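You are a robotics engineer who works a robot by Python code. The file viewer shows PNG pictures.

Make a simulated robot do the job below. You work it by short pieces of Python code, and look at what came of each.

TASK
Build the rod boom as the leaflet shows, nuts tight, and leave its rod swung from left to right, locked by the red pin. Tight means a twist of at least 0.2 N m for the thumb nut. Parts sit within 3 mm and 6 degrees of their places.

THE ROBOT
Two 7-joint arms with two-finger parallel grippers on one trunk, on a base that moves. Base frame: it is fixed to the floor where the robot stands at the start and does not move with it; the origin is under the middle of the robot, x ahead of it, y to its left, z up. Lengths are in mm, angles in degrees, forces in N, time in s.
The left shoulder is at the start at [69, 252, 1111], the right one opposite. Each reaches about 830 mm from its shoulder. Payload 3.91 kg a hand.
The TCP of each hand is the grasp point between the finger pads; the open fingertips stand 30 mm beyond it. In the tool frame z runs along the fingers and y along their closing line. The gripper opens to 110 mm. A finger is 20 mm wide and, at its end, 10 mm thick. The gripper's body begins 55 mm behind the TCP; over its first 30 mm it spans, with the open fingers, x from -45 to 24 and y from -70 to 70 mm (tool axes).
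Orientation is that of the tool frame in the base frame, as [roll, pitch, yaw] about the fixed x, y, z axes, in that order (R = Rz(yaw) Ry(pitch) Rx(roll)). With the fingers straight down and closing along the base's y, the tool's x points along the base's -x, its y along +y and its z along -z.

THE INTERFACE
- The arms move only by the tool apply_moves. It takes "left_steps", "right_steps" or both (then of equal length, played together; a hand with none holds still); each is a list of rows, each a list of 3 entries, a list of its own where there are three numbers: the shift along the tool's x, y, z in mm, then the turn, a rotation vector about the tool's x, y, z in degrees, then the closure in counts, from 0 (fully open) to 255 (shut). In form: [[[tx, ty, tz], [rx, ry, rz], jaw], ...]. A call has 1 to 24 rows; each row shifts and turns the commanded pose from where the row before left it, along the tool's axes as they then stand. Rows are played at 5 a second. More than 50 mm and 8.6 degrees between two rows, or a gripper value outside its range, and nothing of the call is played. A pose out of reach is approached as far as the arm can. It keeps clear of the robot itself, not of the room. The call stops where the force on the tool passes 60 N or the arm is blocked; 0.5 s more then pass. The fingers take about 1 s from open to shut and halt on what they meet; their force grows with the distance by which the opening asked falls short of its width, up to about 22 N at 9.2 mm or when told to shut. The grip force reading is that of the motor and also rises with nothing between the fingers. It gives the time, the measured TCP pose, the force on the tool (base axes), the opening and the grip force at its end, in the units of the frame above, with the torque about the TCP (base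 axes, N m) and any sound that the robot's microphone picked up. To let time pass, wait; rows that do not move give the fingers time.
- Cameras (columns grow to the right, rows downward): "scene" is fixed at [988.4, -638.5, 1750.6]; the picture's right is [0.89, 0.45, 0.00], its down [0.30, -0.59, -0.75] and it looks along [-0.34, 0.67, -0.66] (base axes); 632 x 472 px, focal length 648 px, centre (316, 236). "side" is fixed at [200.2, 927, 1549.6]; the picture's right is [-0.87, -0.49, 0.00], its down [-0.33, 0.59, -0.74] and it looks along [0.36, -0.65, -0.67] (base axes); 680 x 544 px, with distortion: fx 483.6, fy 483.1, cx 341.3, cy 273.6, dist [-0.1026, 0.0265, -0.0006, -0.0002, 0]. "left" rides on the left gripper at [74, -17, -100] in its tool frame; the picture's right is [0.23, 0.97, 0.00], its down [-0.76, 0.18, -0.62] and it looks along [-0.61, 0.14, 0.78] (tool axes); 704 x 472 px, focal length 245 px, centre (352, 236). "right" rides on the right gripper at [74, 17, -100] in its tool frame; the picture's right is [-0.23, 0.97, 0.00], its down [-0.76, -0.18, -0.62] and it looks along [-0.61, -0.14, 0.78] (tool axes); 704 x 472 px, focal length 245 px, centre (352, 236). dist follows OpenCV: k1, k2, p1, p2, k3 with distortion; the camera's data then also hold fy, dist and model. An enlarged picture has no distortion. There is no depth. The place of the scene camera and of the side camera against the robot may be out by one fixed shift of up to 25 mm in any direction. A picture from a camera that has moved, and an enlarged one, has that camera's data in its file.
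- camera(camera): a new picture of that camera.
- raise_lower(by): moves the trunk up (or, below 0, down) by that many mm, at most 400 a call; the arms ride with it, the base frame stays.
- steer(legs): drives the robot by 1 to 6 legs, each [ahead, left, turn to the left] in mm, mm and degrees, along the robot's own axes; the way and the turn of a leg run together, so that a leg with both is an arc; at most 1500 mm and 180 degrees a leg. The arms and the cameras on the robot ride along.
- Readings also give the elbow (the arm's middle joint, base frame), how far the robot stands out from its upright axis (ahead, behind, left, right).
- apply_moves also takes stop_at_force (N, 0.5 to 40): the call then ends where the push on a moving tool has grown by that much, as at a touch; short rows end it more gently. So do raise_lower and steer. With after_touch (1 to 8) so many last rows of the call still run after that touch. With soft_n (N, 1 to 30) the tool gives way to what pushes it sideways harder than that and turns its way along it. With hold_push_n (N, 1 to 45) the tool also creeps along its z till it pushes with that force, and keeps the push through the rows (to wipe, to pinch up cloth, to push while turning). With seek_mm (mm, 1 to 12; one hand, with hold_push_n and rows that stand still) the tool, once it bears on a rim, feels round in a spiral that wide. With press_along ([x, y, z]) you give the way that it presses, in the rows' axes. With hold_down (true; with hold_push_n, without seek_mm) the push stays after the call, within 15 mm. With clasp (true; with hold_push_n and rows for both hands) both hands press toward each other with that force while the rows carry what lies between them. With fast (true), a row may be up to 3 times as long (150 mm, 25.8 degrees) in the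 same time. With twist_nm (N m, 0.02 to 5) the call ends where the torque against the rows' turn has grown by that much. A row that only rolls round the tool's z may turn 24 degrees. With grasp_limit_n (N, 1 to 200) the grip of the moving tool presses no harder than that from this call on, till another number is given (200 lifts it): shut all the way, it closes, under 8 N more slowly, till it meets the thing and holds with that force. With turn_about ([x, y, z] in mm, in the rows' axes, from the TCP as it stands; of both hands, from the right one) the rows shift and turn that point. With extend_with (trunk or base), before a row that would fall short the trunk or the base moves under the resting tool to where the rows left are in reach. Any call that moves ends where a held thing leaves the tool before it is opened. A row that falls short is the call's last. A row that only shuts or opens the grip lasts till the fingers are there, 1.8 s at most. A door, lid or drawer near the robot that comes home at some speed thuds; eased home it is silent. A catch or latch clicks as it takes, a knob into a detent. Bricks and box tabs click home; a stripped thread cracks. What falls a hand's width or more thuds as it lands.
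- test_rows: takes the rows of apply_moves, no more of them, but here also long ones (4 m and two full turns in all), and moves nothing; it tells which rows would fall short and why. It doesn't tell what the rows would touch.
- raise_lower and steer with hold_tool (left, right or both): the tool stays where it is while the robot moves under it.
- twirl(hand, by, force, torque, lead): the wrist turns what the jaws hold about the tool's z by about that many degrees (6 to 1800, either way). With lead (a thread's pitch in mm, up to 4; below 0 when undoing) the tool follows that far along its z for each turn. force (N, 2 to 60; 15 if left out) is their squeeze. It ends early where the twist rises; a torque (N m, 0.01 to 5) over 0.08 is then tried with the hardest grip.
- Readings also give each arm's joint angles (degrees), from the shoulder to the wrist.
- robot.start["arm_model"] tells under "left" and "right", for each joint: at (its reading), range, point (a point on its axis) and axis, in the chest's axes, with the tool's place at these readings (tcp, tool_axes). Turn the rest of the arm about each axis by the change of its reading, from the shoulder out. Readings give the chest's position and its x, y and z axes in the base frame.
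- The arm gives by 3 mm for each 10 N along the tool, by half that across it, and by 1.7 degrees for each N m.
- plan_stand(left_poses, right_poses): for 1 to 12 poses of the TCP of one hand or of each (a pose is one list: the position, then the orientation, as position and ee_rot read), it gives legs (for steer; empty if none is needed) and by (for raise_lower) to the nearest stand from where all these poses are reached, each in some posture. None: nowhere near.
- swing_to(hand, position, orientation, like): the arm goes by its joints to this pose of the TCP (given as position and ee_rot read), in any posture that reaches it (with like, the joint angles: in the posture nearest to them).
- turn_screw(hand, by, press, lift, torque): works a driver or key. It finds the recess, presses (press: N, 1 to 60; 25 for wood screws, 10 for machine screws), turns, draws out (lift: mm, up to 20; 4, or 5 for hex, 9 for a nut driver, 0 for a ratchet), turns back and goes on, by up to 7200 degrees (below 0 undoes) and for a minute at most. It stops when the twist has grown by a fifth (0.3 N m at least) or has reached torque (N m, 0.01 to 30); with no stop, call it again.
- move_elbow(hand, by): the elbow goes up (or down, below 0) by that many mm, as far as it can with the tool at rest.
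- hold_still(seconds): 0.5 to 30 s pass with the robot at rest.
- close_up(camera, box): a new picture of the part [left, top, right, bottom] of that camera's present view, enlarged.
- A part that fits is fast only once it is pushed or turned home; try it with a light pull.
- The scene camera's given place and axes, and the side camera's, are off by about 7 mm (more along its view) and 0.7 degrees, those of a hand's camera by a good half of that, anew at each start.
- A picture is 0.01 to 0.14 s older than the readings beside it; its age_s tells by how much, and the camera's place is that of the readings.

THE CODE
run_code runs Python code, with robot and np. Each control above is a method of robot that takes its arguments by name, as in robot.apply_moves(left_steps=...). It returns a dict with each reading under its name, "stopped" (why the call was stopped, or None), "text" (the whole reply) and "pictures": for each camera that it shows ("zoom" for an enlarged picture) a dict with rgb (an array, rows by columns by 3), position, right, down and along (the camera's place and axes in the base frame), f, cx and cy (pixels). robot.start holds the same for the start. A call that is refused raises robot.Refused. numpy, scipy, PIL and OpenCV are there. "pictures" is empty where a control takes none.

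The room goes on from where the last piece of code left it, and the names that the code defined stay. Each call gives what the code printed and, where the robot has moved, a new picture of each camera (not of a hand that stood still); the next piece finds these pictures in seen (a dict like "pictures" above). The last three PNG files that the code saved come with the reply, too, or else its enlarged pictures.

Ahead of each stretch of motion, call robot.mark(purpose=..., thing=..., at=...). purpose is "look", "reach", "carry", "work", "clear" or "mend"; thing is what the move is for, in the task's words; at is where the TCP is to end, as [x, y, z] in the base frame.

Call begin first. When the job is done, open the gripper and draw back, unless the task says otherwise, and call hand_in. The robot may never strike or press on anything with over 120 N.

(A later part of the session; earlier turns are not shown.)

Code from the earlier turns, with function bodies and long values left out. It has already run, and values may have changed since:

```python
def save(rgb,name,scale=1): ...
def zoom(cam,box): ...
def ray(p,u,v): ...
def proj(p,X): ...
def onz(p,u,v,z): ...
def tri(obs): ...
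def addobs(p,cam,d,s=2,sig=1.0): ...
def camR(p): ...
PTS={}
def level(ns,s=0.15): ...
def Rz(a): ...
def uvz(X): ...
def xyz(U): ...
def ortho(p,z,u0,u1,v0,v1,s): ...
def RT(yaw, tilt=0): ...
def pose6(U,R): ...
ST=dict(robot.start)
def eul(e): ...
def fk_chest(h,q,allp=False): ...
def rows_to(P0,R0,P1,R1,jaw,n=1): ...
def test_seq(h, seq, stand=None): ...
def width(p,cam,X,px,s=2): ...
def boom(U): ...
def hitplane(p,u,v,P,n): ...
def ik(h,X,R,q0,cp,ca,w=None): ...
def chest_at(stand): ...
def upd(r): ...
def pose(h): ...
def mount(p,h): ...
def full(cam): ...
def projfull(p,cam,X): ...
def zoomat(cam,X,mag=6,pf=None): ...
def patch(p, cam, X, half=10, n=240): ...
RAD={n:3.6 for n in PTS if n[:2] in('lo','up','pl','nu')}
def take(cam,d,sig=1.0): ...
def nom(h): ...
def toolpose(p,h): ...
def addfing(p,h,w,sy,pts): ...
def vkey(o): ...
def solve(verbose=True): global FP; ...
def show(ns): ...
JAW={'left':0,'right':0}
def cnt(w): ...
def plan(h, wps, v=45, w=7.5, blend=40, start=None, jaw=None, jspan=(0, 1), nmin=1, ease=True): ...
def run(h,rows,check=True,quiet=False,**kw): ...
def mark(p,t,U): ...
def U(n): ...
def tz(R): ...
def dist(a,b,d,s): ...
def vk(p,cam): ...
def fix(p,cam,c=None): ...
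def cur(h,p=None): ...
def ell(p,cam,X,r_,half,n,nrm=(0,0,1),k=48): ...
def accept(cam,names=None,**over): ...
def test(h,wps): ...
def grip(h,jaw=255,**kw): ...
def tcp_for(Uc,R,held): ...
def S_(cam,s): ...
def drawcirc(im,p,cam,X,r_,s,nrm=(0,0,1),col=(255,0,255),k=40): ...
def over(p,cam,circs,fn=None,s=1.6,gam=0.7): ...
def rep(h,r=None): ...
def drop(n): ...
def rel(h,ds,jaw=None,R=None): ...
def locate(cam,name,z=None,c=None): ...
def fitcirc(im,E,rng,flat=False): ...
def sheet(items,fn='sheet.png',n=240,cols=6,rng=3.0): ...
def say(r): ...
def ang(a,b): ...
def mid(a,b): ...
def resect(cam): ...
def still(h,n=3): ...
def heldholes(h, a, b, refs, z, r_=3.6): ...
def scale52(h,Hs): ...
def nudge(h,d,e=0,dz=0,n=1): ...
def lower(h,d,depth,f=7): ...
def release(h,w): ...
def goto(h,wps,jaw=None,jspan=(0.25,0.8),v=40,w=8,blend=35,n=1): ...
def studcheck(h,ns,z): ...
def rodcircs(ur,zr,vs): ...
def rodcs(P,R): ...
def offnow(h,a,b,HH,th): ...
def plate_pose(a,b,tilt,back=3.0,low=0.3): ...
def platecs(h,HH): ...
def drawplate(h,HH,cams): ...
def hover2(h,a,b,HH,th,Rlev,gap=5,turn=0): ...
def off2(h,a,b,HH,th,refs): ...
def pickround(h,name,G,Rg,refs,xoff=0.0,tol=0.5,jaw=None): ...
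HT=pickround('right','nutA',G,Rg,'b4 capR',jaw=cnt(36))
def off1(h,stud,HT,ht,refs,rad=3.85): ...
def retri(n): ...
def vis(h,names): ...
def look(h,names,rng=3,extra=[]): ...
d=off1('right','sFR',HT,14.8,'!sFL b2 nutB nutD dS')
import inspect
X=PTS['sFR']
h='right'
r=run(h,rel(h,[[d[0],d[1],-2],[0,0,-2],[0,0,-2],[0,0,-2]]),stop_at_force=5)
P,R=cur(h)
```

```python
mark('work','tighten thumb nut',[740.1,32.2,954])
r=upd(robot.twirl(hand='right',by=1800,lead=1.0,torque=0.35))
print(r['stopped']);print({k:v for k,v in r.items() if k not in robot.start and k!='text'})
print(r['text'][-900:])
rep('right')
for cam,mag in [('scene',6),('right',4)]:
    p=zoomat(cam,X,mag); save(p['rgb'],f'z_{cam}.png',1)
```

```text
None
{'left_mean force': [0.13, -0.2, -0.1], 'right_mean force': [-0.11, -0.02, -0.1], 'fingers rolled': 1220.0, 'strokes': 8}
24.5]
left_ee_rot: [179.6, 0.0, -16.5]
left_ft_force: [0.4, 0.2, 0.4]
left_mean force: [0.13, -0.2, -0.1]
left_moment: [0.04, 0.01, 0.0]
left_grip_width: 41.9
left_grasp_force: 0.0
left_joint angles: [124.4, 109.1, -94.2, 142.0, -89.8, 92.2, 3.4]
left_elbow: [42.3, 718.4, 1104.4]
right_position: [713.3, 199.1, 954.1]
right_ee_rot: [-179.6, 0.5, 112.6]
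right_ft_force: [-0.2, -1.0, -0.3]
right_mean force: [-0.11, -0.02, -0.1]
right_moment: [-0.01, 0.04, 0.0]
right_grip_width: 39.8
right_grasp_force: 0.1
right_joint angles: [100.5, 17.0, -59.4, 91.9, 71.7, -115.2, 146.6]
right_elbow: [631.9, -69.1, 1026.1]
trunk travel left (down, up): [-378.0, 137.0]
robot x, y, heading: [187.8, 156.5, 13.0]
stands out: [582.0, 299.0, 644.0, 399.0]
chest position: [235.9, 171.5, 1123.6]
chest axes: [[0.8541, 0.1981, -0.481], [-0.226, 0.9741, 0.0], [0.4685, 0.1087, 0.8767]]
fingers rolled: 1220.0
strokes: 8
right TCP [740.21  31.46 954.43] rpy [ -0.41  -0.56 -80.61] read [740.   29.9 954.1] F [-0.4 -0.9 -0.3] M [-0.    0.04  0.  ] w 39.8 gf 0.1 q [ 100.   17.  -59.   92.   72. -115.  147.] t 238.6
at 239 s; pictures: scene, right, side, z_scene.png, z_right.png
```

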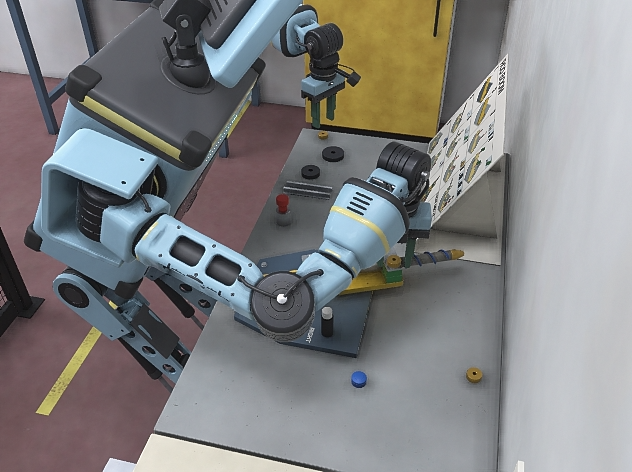

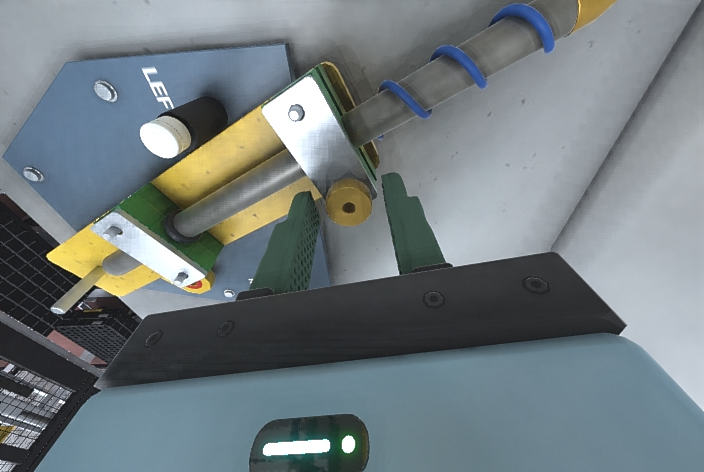

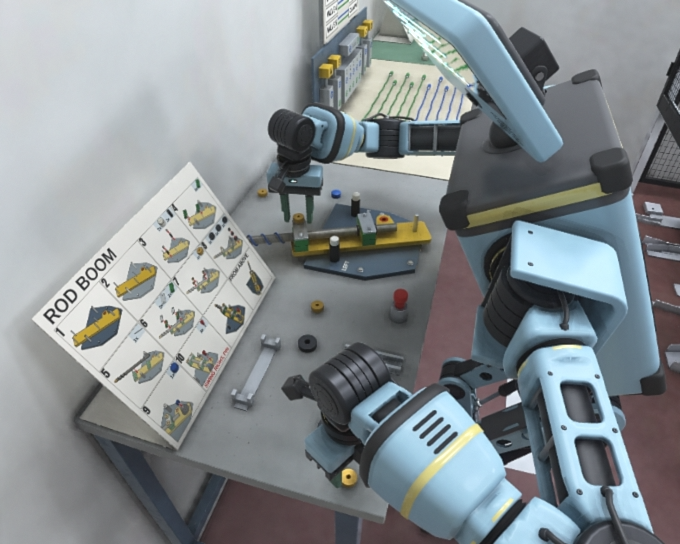

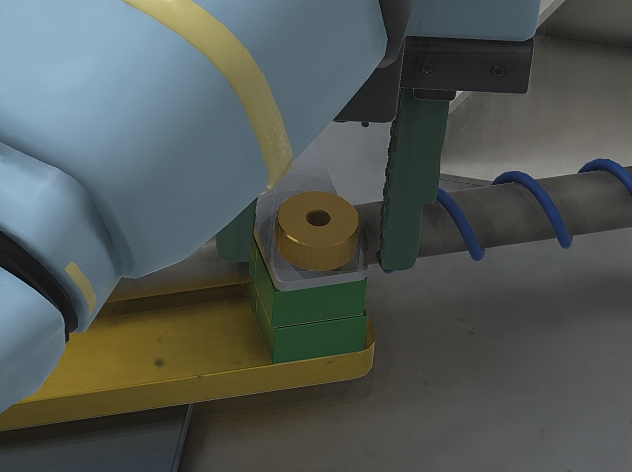

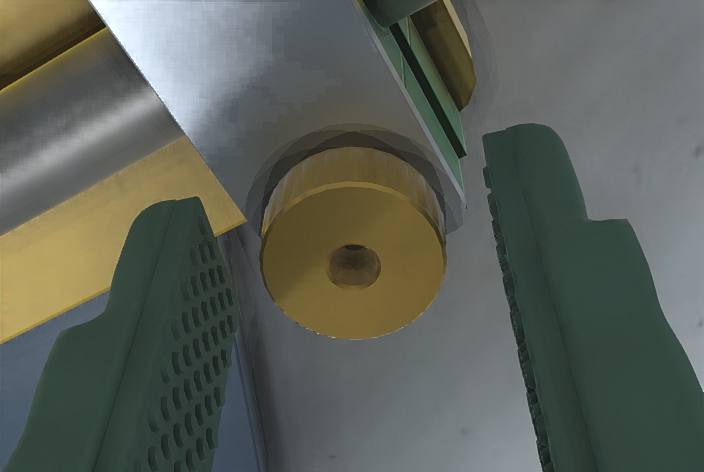

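```python
JAW['right']=cnt(39.8)
print(r['text'][:200])
PTS['nFR']=xyz([739.8,31.3,936.5]);RAD['nFR']=3.85
look('right','sFL capL ring sNR sNL pv b1 b2',extra=[('right','nFR'),('scene','nFR'),('side','nFR')])
for z in (935.5,936.5,937.5): print(z,uvz(locate('right','nFR',z=z)).round(2),uvz(locate('scene','nFR',z=z)).round(2),uvz(locate('side','nFR',z=z)).round(2))
p=zoomat('side',X,6); save(p['rgb'],f'z_side.png',1)
```

```text
time_s: 238.6
left_position: [341.0, 641.2, 924.5]
left_ee_rot: [179.6, 0.0, -16.5]
left_ft_force: [0.4, 0.2, 0.4]
left_mean force: [0.13, -0.2, -0.1]
left_moment: [0.04, 0.01, 0.0]
left_grip_width: 4
view err [ 0.16 -0.2   1.3   0.18  0.03  0.04] {'sFL': [0.03, 0.03], 'capL': [-0.41, 0.03], 'ring': [0.19, 0.44], 'sNR': [0.01, -0.05], 'sNL': [0.08, -0.06], 'pv': [0.02, -0.14], 'b1': [-0.16, -0.12], 'b2': [0.0, 0.13]}
right TCP [739.89  31.41 953.59] rpy [ -0.31  -0.41 -80.59] read [740.   29.9 954.1] F [-0.4 -0.9 -0.3] M [-0.    0.04  0.  ] w 39.8 gf 0.1 q [ 100.   17.  -59.   92.   72. -115.  147.] t 238.6
935.5 [739.82  30.95 935.5 ] [739.92  31.87 935.5 ] [740.21  30.51 935.5 ]
936.5 [739.87  31.6  936.5 ] [740.01  30.78 936.5 ] [739.68  31.81 936.5 ]
937.5 [739.93  32.24 937.5 ] [740.11  29.7  937.5 ] [739.15  33.11 937.5 ]
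at 239 s; pictures: sheet.png, z_side.png
```

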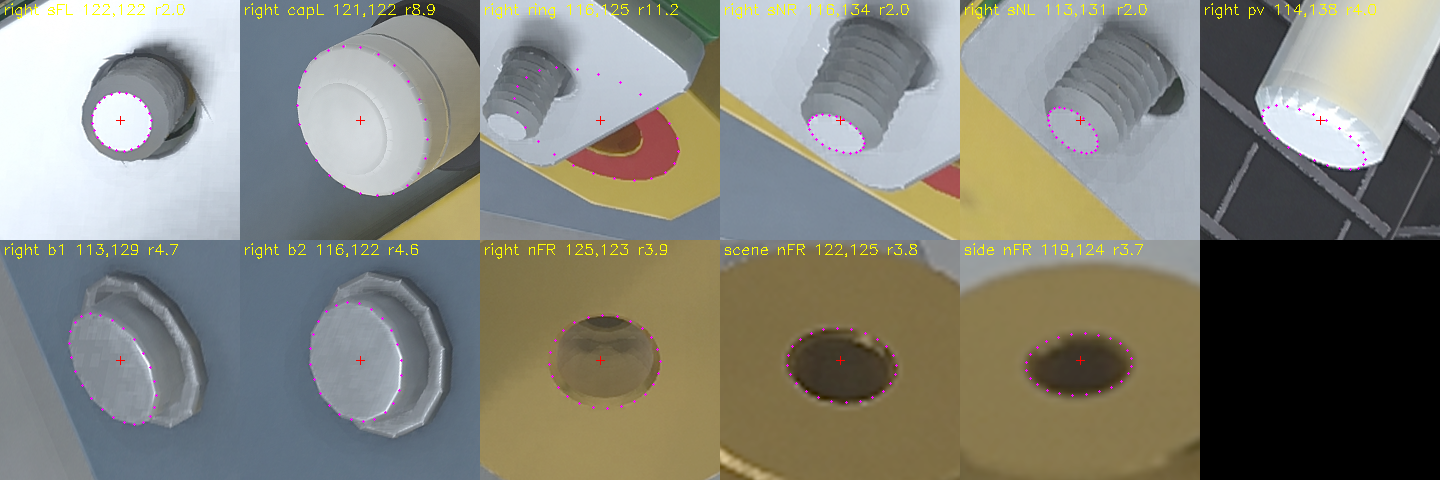

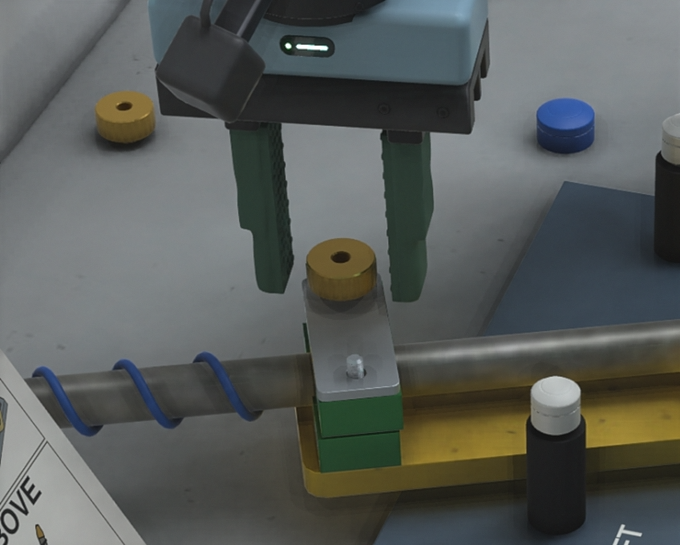

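```python
def tw(h,by=1800,torque=0.35,**kw):
    r=upd(robot.twirl(hand=h,by=by,lead=1.0,torque=torque,**kw))
    JAW[h]=cnt(r[h+'_grip_width'])
    print('stopped:',r['stopped'],{k:v for k,v in r.items() if k not in robot.start and k!='text' and 'mean force' not in k})
    rep(h);return r
mark('work','tighten thumb nut',[740.1,31.4,953.5])
r=tw('right')
print(r['text'][-400:])
```

```text
stopped: it turns too hard, or the strokes slip, at about 0.30 N m {'fingers rolled': 399.0, 'strokes': 5}
right TCP [742.51  32.49 952.67] rpy [-0.2   0.68 48.43] read [739.9  30.9 953.4] F [-0.3 -0.2 -0.1] M [ 0.01 -0.05  0.01] w 38.5 gf 0.0 q [ 103.   18.  -63.   92.   74. -112.   18.] t 280.3
3, 18.3]
right_elbow: [634.5, -76.0, 1039.0]
trunk travel left (down, up): [-378.0, 137.0]
robot x, y, heading: [187.8, 156.5, 13.0]
stands out: [581.0, 299.0, 644.0, 406.0]
chest position: [235.9, 171.5, 1123.6]
chest axes: [[0.8541, 0.1981, -0.481], [-0.226, 0.9741, 0.0], [0.4685, 0.1087, 0.8767]]
fingers rolled: 399.0
strokes: 5
stopped: it turns too hard, or the strokes slip, at about 0.30 N m
at 280 s; pictures: scene, right, side
```

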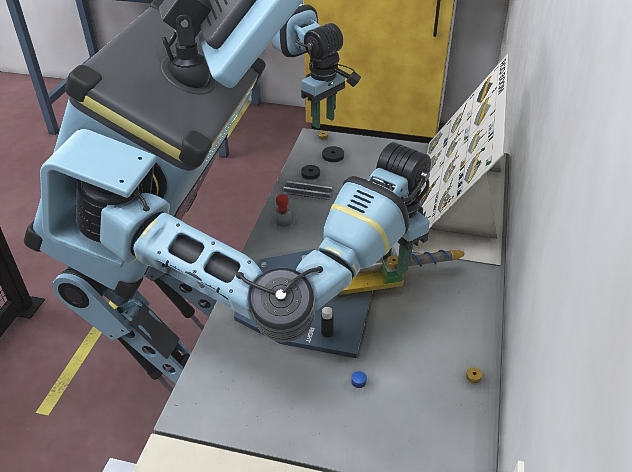

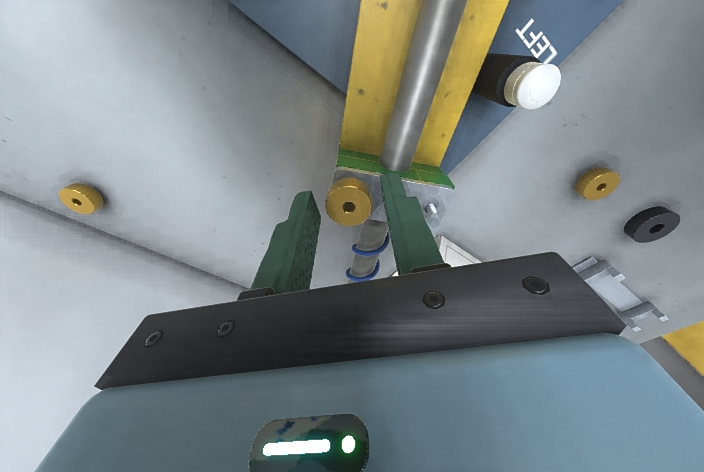

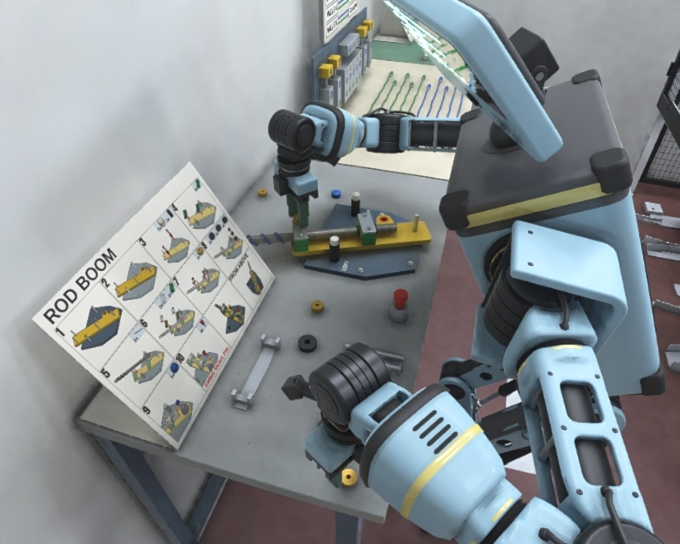

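```python
look('right','sFL capL nutD nutB dS',extra=[('right','nFR'),('scene','nFR'),('side','nFR'),('side','sNL'),('side','sNR'),('side','pv'),('scene','nutD')])
for z in (935,936): print(z,uvz(locate('right','nFR',z=z)).round(2),uvz(locate('scene','nFR',z=z)).round(2),uvz(locate('side','nFR',z=z)).round(2))
for n in ('sNL','sNR','pv'): print(n,(uvz(locate('side',n))-U(n)).round(2))
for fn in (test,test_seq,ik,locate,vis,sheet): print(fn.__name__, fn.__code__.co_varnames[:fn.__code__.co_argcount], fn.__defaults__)
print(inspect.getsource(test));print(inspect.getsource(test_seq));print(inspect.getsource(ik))
```

```text
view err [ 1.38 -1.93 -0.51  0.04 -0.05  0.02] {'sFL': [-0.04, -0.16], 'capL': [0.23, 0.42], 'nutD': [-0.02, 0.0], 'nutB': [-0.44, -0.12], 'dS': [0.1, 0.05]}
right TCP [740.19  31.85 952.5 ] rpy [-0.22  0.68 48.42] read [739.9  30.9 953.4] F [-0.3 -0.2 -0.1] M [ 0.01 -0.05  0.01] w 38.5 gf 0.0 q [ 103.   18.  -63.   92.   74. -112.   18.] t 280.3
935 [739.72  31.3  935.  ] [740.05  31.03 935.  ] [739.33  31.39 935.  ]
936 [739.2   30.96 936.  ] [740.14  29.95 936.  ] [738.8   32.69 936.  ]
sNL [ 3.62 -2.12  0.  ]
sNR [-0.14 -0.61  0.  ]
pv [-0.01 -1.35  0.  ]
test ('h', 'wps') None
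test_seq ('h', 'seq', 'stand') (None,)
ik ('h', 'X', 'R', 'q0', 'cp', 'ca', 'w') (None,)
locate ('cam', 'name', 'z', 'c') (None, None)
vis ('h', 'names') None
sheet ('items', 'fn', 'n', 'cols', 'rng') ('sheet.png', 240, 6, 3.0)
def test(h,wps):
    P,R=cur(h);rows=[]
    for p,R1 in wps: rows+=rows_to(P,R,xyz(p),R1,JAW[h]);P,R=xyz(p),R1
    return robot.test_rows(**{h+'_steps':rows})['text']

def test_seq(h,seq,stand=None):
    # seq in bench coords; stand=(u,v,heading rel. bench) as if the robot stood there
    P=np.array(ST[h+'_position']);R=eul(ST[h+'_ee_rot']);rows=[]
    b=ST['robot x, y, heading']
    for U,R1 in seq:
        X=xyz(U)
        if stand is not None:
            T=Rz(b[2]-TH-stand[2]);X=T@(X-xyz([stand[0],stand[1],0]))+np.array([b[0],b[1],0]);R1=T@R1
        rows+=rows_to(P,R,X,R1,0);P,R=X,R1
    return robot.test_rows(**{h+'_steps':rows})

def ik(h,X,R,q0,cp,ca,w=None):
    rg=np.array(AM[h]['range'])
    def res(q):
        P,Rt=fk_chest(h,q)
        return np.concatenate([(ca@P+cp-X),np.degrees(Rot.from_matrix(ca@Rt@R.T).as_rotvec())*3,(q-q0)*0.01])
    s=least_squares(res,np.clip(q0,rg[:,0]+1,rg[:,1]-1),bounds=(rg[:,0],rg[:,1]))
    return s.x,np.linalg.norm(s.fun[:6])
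at 280 s; pictures: sheet.png
```

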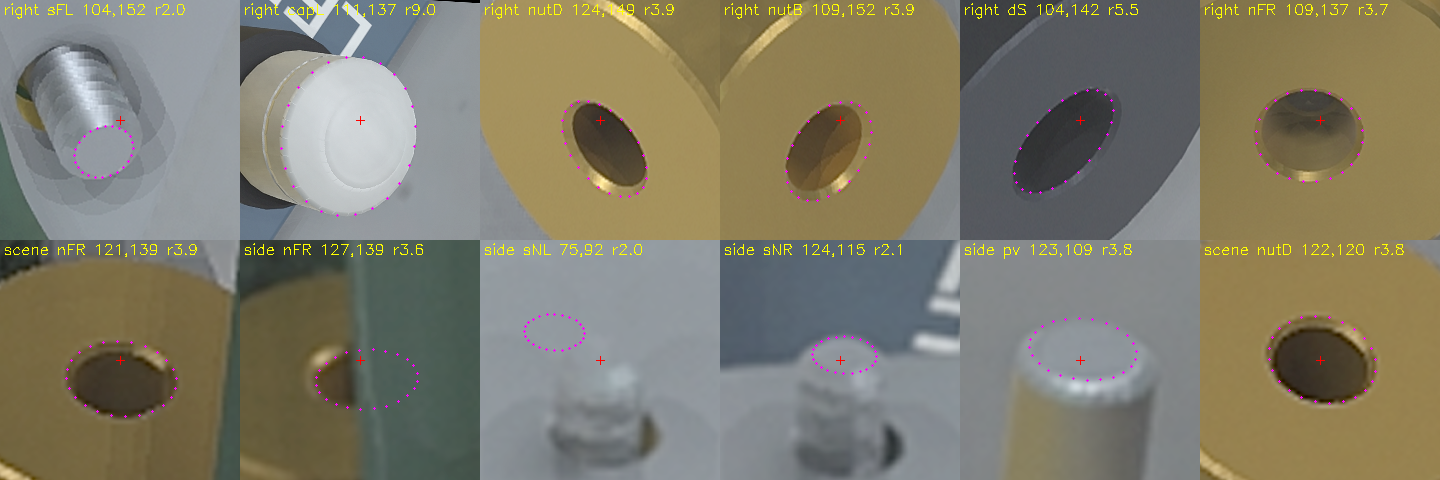

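```python
h='right'
PTS['nFR']=xyz([739.8,31.3,934.9])
Rg=RT(0,7)
G=tcp_for(U('nutD'),Rg,np.array([0,0,18.5]));print(G)
H=G+np.array([-5,0,42])
P,R=cur(h)
wps=[([739.9,31.3,992],R),([830,-70,985],RT(15,5)),(H,Rg)]
print(test(h,wps+[(G,Rg)]))
mark('reach','thumb nut by the wall',G)
r=goto(h,wps,jaw=cnt(42),blend=22)
print(uvz(ST['right_elbow']))
look(h,'nutD blue capR nFR')
p=zoomat('scene',PTS['nutD']+np.array([0,0,120]),1.8); save(p['rgb'],'z_scene.png',1)
p=zoomat('side',PTS['nutD']+np.array([0,0,120]),3); save(p['rgb'],'z_side.png',1)
```

```text
[ 906.95074989 -142.38953944  883.12229964]
every row is in reach
right TCP [ 902.28 -143.96  925.85] rpy [ 0.19 -6.92  0.18] read [ 899.7 -142.8  925.6] F [ 0.   0.1 -1.4] M [0.03 0.   0.  ] w 41.6 gf 0.1 q [112.  26. -74.  56.  74. -91.  28.] t 282.7
[ 592.30988103 -263.92812436 1087.5       ]
view err [ 1.44 -0.67 -0.15  0.01  0.01  0.  ] {'nutD': [0.01, -0.01]}
right TCP [ 901.68 -142.95  926.22] rpy [ 0.2  -6.96  0.22] read [ 899.7 -142.8  925.6] F [ 0.   0.1 -1.4] M [0.03 0.   0.  ] w 41.6 gf 0.1 q [112.  26. -74.  56.  74. -91.  28.] t 282.7
at 283 s; pictures: scene, right, side, sheet.png, z_scene.png, z_side.png
```

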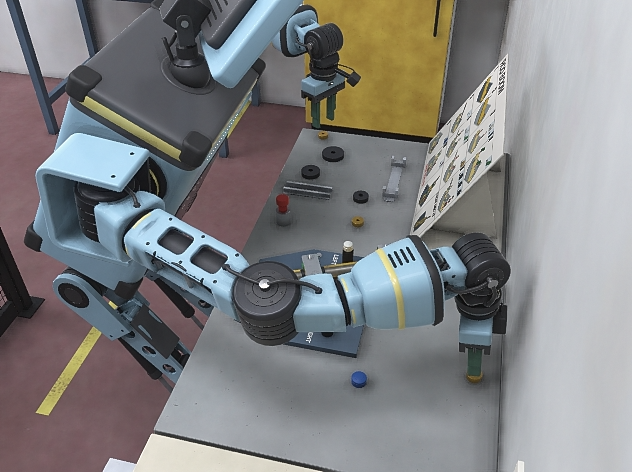

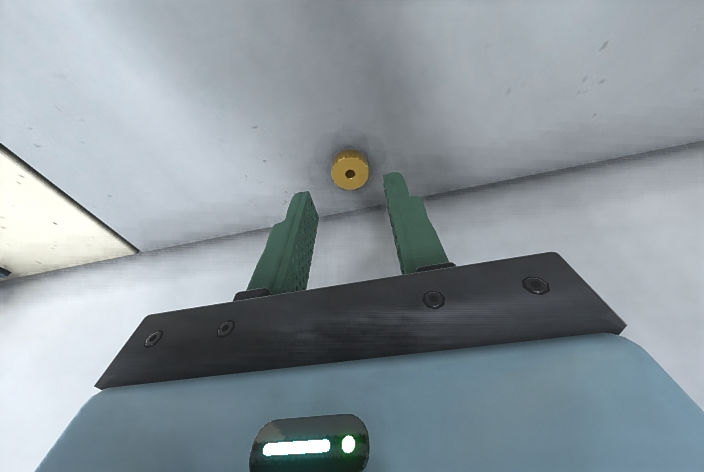

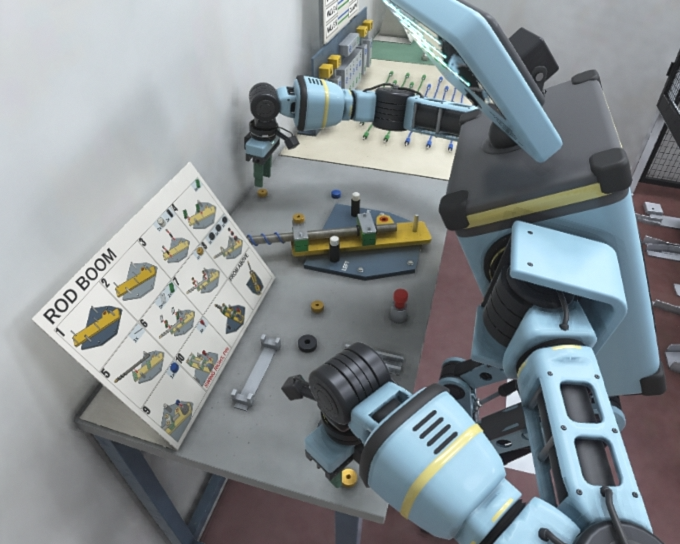

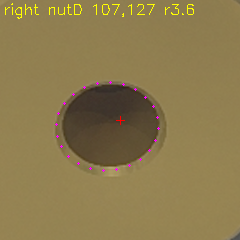

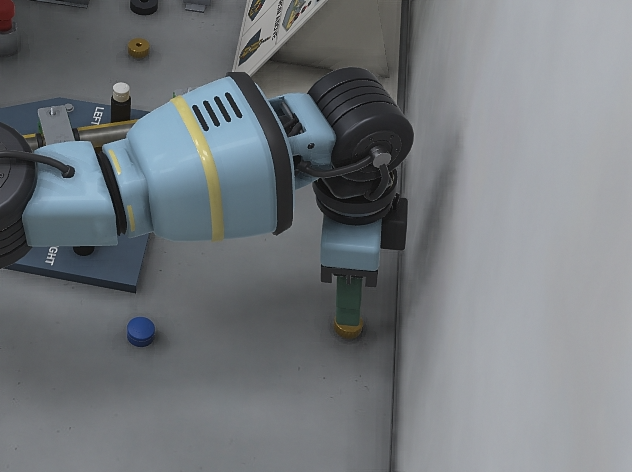

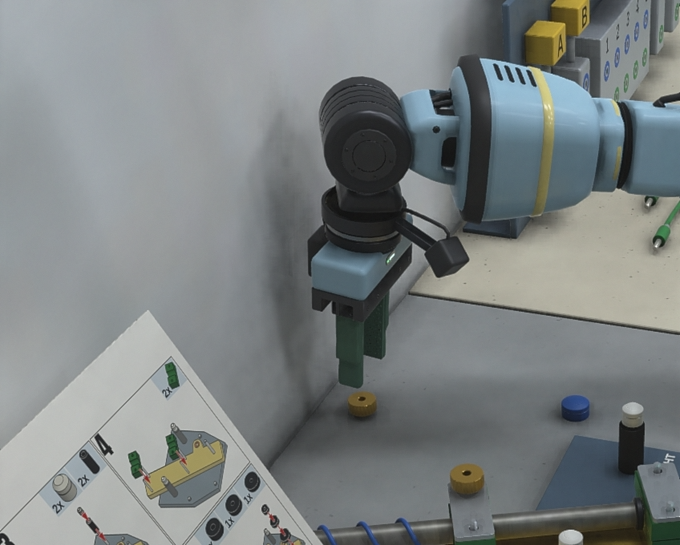

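```python
HT=pickround('right','nutD',G,Rg,'',xoff=0.7,tol=0.8)
print(uvz(ST['right_elbow']))
P,R=cur('right');NAX=R.T@np.array([0,0,-1.]);print('nut axis in tool',NAX.round(3))
p=zoomat('scene',PTS['nutD'],6); save(p['rgb'],'z_scene.png',1)
p=zoomat('right',PTS['nutD'],4); save(p['rgb'],'z_right.png',1)
```

```text
right TCP [ 908.34 -141.45  882.21] rpy [-0.29 -7.05 -0.27] read [ 906.5 -142.2  883.3] F [-0.2 -0.5  0.4] M [-0.01  0.    0.02] w 41.6 gf 0.2 q [109.  24. -76.  53.  74. -86.  27.] t 285.1
view err [ 0.05 -0.04 -0.    0.    0.    0.  ] {'nutD': [0.0, -0.0]}
right TCP [ 908.18 -142.16  882.76] rpy [-0.31 -7.09 -0.25] read [ 906.5 -142.2  883.3] F [-0.2 -0.5  0.4] M [-0.01  0.    0.02] w 41.6 gf 0.2 q [109.  24. -76.  53.  74. -86.  27.] t 285.1
nutD in tool [ 1.2  -0.13 17.99]
right TCP [ 908.28 -141.85  882.24] rpy [-0.28 -7.05 -0.25] read [ 906.5 -142.5  883.2] F [ 0.4 -0.1 -0.2] M [-0.02 -0.03 -0.01] w 25.1 gf 21.8 q [109.  25. -76.  53.  74. -86.  27.] t 285.7
  STOP None {'right_mean force': [-0.03, 0.21, -0.1]}
held top in tool [ 1.55  0.1  17.43]
[ 594.88948861 -251.69351669 1067.4       ]
nut axis in tool [0.123 0.005 0.992]
at 286 s; pictures: scene, right, side, sheet.png, z_scene.png, z_right.png
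```

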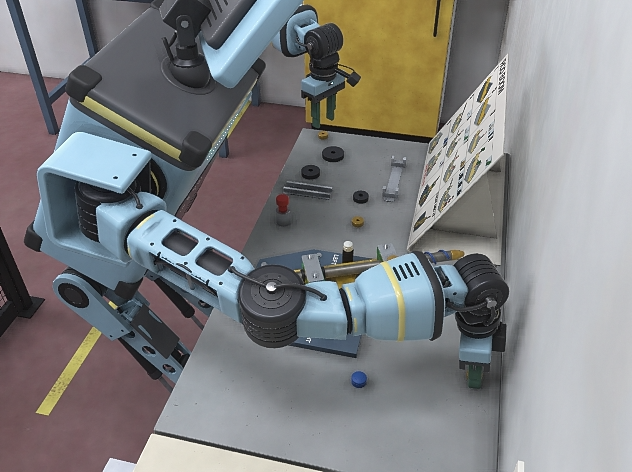

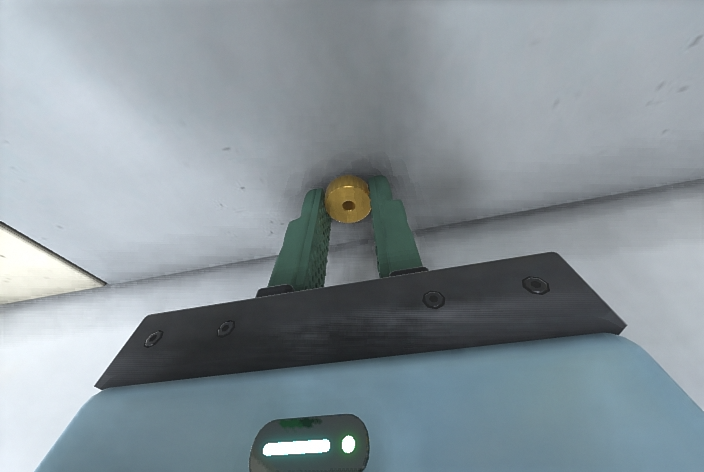

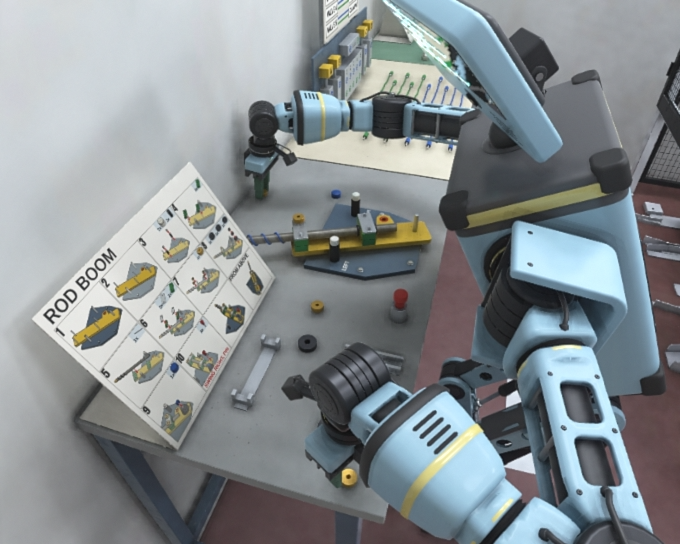

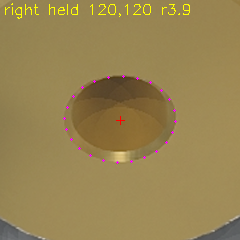

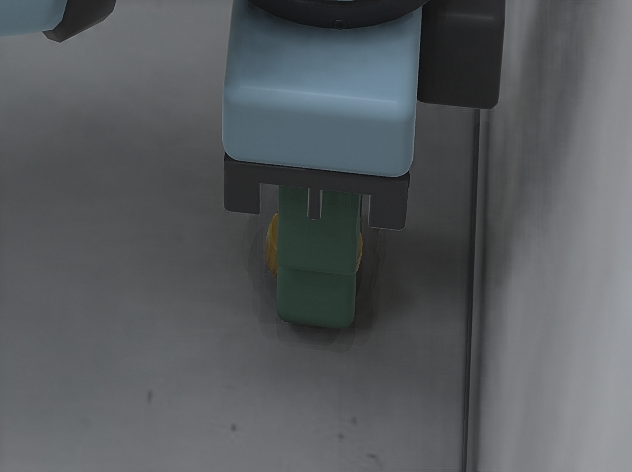

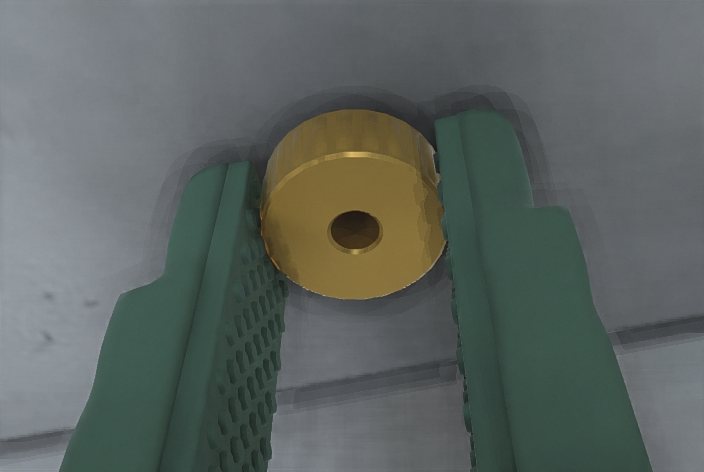

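```python
h='right'
P,R=cur(h)
R1=Rz(85)@R
T=tcp_for(U('sNR')+[0,0,14.8+4.5],R1,HT);print(T)
p0=uvz(P)
wps=[(p0+[-8,0,40],R),([800,-110,990],Rz(30)@R),(T+[15,-8,30],Rz(80)@R),(T,R1)]
print(test(h,wps))
mark('carry','thumb nut onto near right stud',T-[0,0,7])
r=goto(h,wps,blend=35)
print(uvz(ST['right_elbow']))
def off2(h,stud,HT,ax,ht,refs,rad=3.85):
    P,R=cur(h);PTS['held']=P+R@HT;RAD['held']=rad
    look(h,refs,extra=[(h,'held')])
    P,R=cur(h);X=locate(h,'held',z=(P+R@HT)[2]);t=R.T@(X-P);b=uvz(X+R@ax*ht);d=U(stud)-b
    print('held',t.round(2),'axis',uvz(R@ax).round(3),'shift',d.round(2));return d
d=off2(h,'sNR',HT,NAX,14.8,'sNL sFL capL pv nFR ring b1 b2 b4')
p=zoomat('right',PTS['held'],4); save(p['rgb'],'z_right.png',1)
p=zoomat('side',PTS['held'],6); save(p['rgb'],'z_side.png',1)
```

```text
[603.70654232 -32.63984139 964.94964264]
every row is in reach
right TCP [602.88 -34.37 964.23] rpy [-0.42 -7.08 85.01] read [601.8 -34.5 965. ] F [ 0.8 -0.1 -0.1] M [ 0.01 -0.   -0.02] w 25.1 gf 22.1 q [109.  44. -71. 130.  92. -97.  -0.] t 289.1
[ 542.27527944 -354.45496372 1077.4       ]
view err [ 1.03 -0.55  1.27 -0.04  0.08  0.04] {'pv': [-0.12, -0.03], 'ring': [0.03, -0.03], 'b1': [0.09, 0.06]}
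right TCP [602.46 -33.49 963.48] rpy [-0.37 -7.18 85.04] read [601.8 -34.5 965. ] F [ 0.8 -0.1 -0.1] M [ 0.01 -0.   -0.02] w 25.1 gf 22.1 q [109.  44. -71. 130.  92. -97.  -0.] t 289.1
held [ 1.57  0.08 17.42] axis [ 0.002  0.002 -1.   ] shift [ 1.17  0.8  -3.03]
at 289 s; pictures: scene, right, side, sheet.png, z_right.png, z_side.png
```

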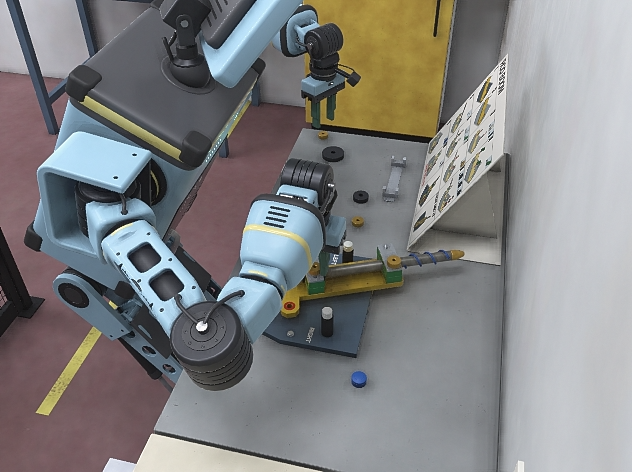

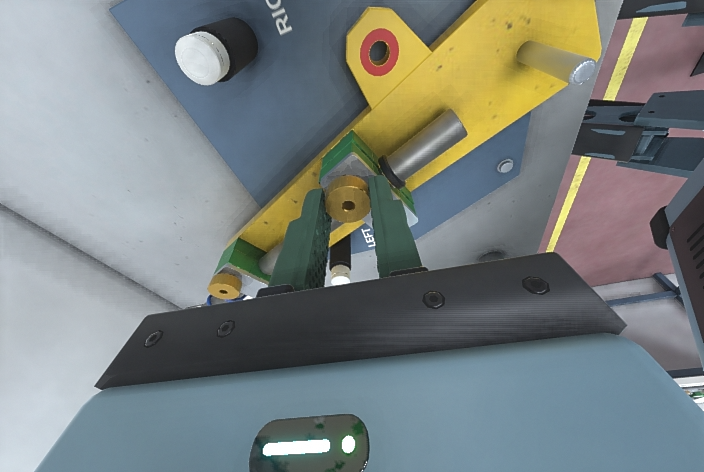

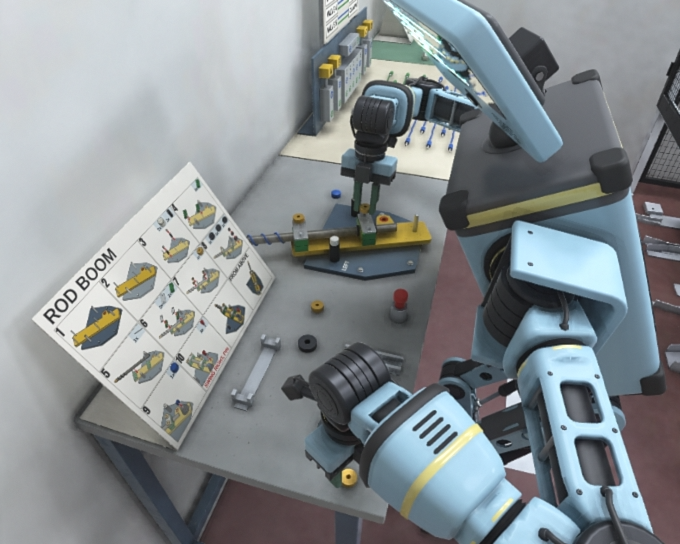

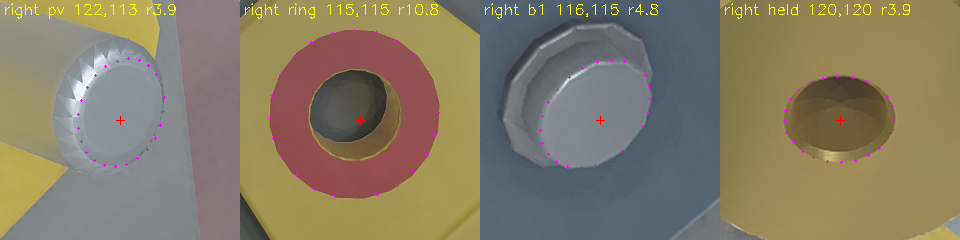

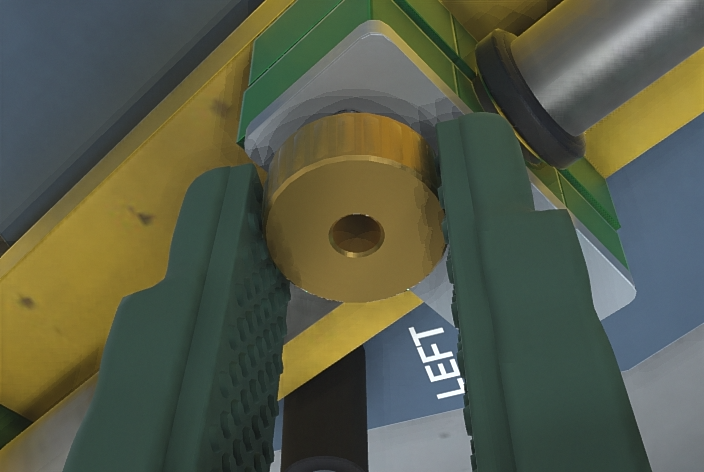

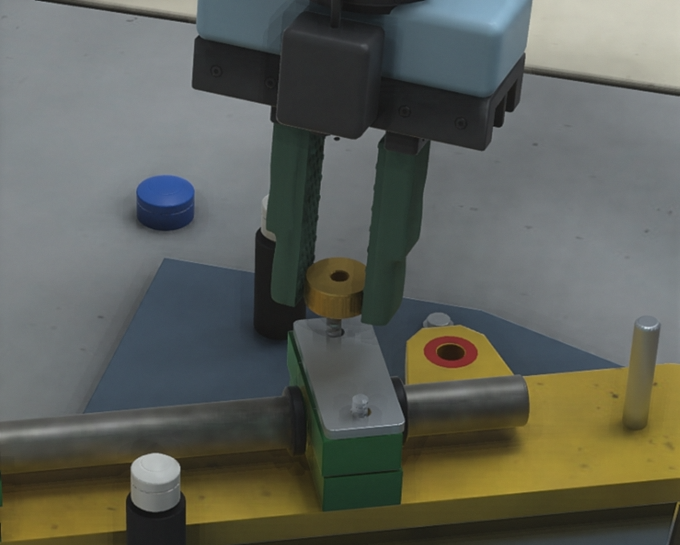

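```python
PTS['capL']=PTS['capL']-np.array([0,0,0.5]);PTS['capR']=PTS['capR']-np.array([0,0,0.3])
d=off2(h,'sNR',HT,NAX,14.8,'!capR pv !nFR ring b1')
nudge(h,d)
d=off2(h,'sNR',HT,NAX,14.8,'!capR pv !nFR ring b1')
```

```text
view err [ 0.99 -0.28  1.02 -0.03  0.07 -0.02] {'pv': [-0.24, -0.01], 'ring': [0.17, -0.1], 'b1': [0.1, 0.0], 'capR': [-0.04, 0.23], 'nFR': [-0.08, 0.04]}
right TCP [602.53 -33.51 963.84] rpy [-0.42 -7.16 85.09] read [601.8 -34.5 965. ] F [ 0.8 -0.1 -0.1] M [ 0.01 -0.   -0.02] w 25.1 gf 22.1 q [109.  44. -71. 130.  92. -97.  -0.] t 289.1
held [ 1.57  0.08 17.42] axis [ 0.003  0.002 -1.   ] shift [ 1.07  0.84 -3.39]
view err [-0.67 -0.73  0.61 -0.03  0.19 -0.13] {'pv': [-0.43, -0.09], 'ring': [0.09, -0.08], 'b1': [0.17, 0.01], 'capR': [0.0, 0.18], 'nFR': [-0.06, 0.02]}
right TCP [604.08 -32.98 963.9 ] rpy [-0.41 -7.05 85.04] read [602.7 -33.6 964.5] F [ 0.2  1.3 -0.8] M [-0.02 -0.01 -0.02] w 25.1 gf 22.7 q [109.  44. -71. 130.  92. -97.  -0.] t 289.6
held [ 1.57  0.08 17.42] axis [ 0.002 -0.    -1.   ] shift [-0.47  0.37 -3.45]
at 290 s; pictures: scene, side, sheet.png
```

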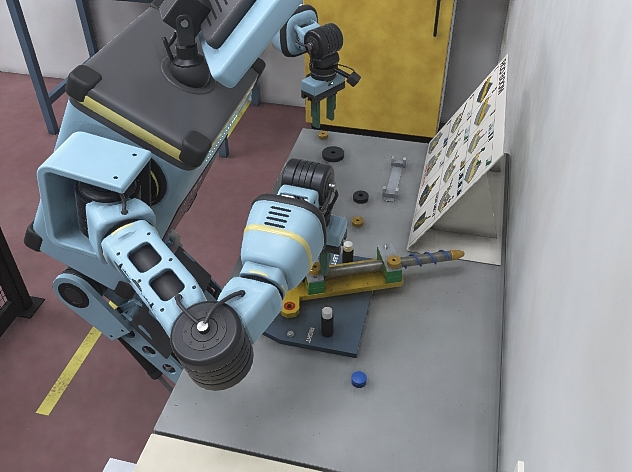

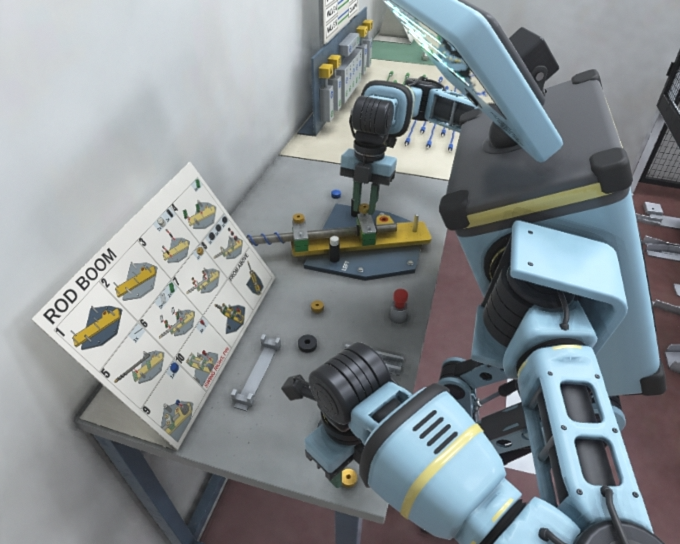

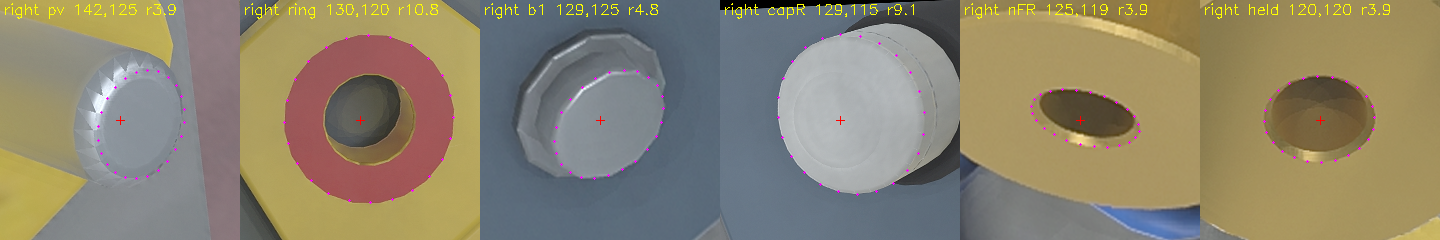

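```python
r=run(h,rel(h,[[d[0]*0.7,d[1]*0.7,-2],[0,0,-2],[0,0,-2],[0,0,-1.8]]),stop_at_force=5)
d=off2(h,'sNR',HT,NAX,14.8,'!capR pv !nFR ring b1')
p=zoomat('side',PTS['held'],6); save(p['rgb'],'z_side.png',1)
```

```text
right TCP [603.89 -32.7  956.69] rpy [-0.48 -6.97 85.02] read [602.8 -33.4 958. ] F [ 1.4 -0.9  0.2] M [-0.02 -0.01  0.  ] w 25.0 gf 22.2 q [108.  44. -72. 130.  91. -96.  -0.] t 290.8
view err [ 0.7   0.01  0.42 -0.03  0.06 -0.02] {'pv': [-0.23, -0.05], 'ring': [0.13, -0.1], 'b1': [0.13, 0.0], 'capR': [0.01, 0.18], 'nFR': [-0.1, 0.01]}
right TCP [603.76 -32.38 957.01] rpy [-0.48 -6.99 85.02] read [602.8 -33.4 958. ] F [ 1.4 -0.9  0.2] M [-0.02 -0.01  0.  ] w 25.0 gf 22.2 q [108.  44. -72. 130.  91. -96.  -0.] t 290.8
held [ 1.91  0.09 17.38] axis [ 0.003 -0.001 -1.   ] shift [-0.14  0.14  3.44]
at 291 s; pictures: scene, right, side, sheet.png, z_side.png
```

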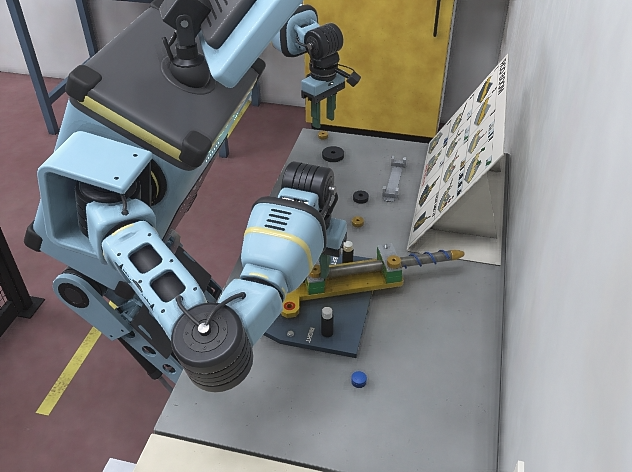

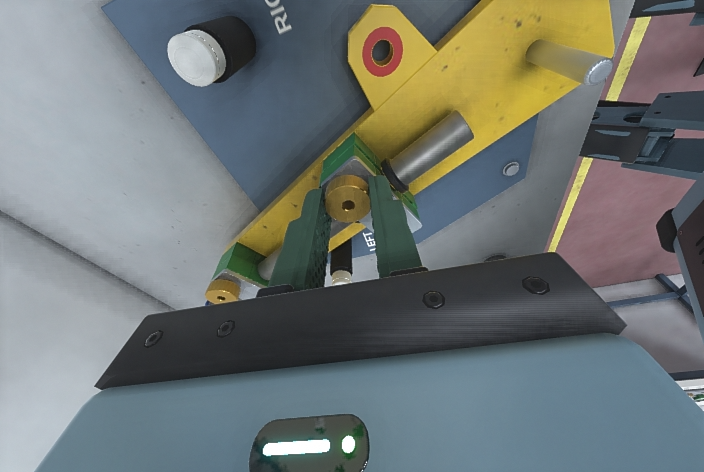

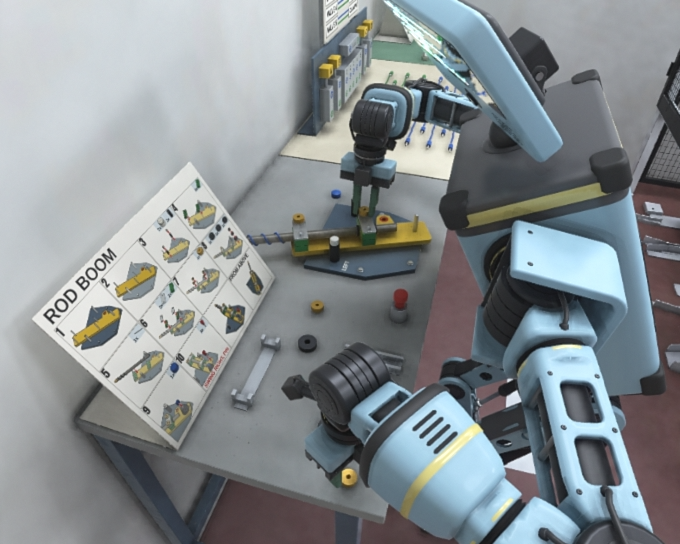

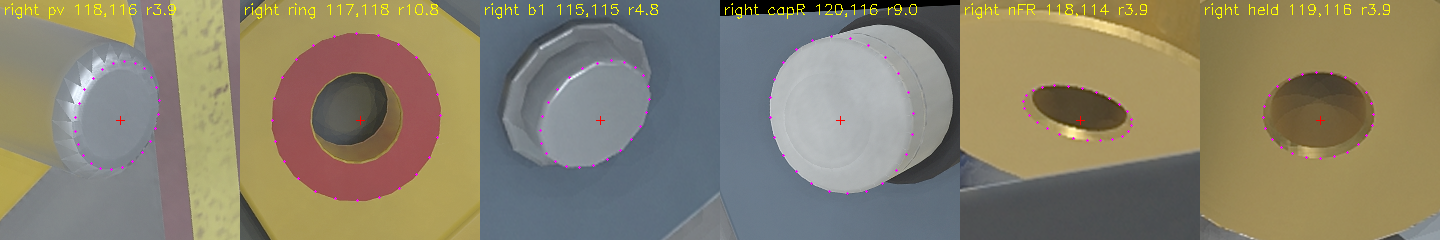

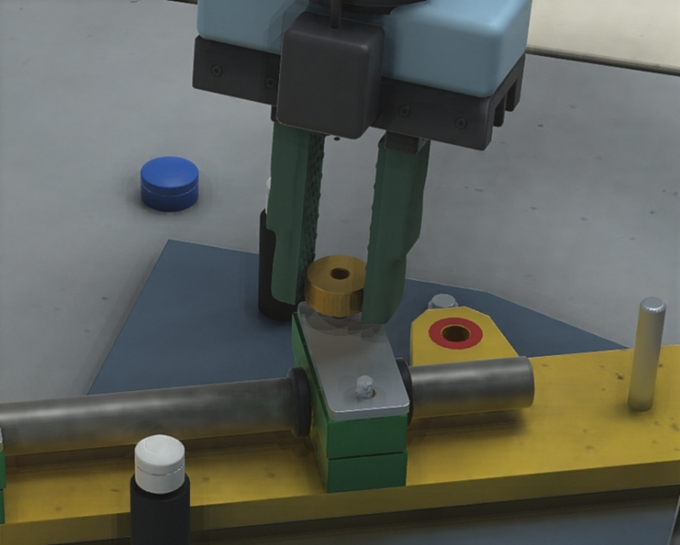

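```python
P,R=cur(h);C=PTS['sNR'].copy()
rows=[];P0,R0=P,R;Pp,Rp=P,R
angs=np.cumsum([4,7]+[8.3]*12+[7,4]);
for i,a in enumerate(angs):
    T=Rz(-a);P1=C+T@(P0-C)+np.array([0,0,-(0.7*min(1,(i+1)/2)+a/360)]);R1=T@R0
    rows+=rows_to(Pp,Rp,P1,R1,255);Pp,Rp=P1,R1
mark('work','start thumb nut on its thread',uvz(Pp))
r=run(h,rows+still(h,1),twist_nm=0.15)
print(uvz(ST['right_elbow']))
d=off2(h,'sNR',HT,NAX,14.8,'capL pv sNL ring b1 b2 sFL')
p=zoomat('side',PTS['held'],6); save(p['rgb'],'z_side.png',1)
```

```text
right TCP [603.96 -31.71 956.54] rpy [ -0.37  -6.89 -36.87] read [603.2 -32.7 958.3] F [-2.4 -1.3  3. ] M [-0.01  0.01 -0.01] w 25.0 gf 22.0 q [ 117.   38.  -82.  130.   88. -101.  128.] t 294.5
[ 562.95839595 -320.80650622 1105.3       ]
view err [-0.32 -0.25  0.7   0.03  0.28 -0.13] {'capL': [0.64, 0.02], 'pv': [0.16, 0.41], 'sNL': [-0.11, -0.28], 'ring': [-0.38, -0.03], 'sFL': [-0.03, -0.01]}
right TCP [603.81 -31.88 956.37] rpy [ -0.29  -6.86 -36.66] read [603.2 -32.7 958.3] F [-2.4 -1.3  3. ] M [-0.01  0.01 -0.01] w 25.0 gf 22.0 q [ 117.   38.  -82.  130.   88. -101.  128.] t 294.5
held [ 1.9   0.1  17.38] axis [-0.003  0.002 -1.   ] shift [-0.18 -0.09  4.09]
at 295 s; pictures: scene, right, side, sheet.png, z_side.png
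```

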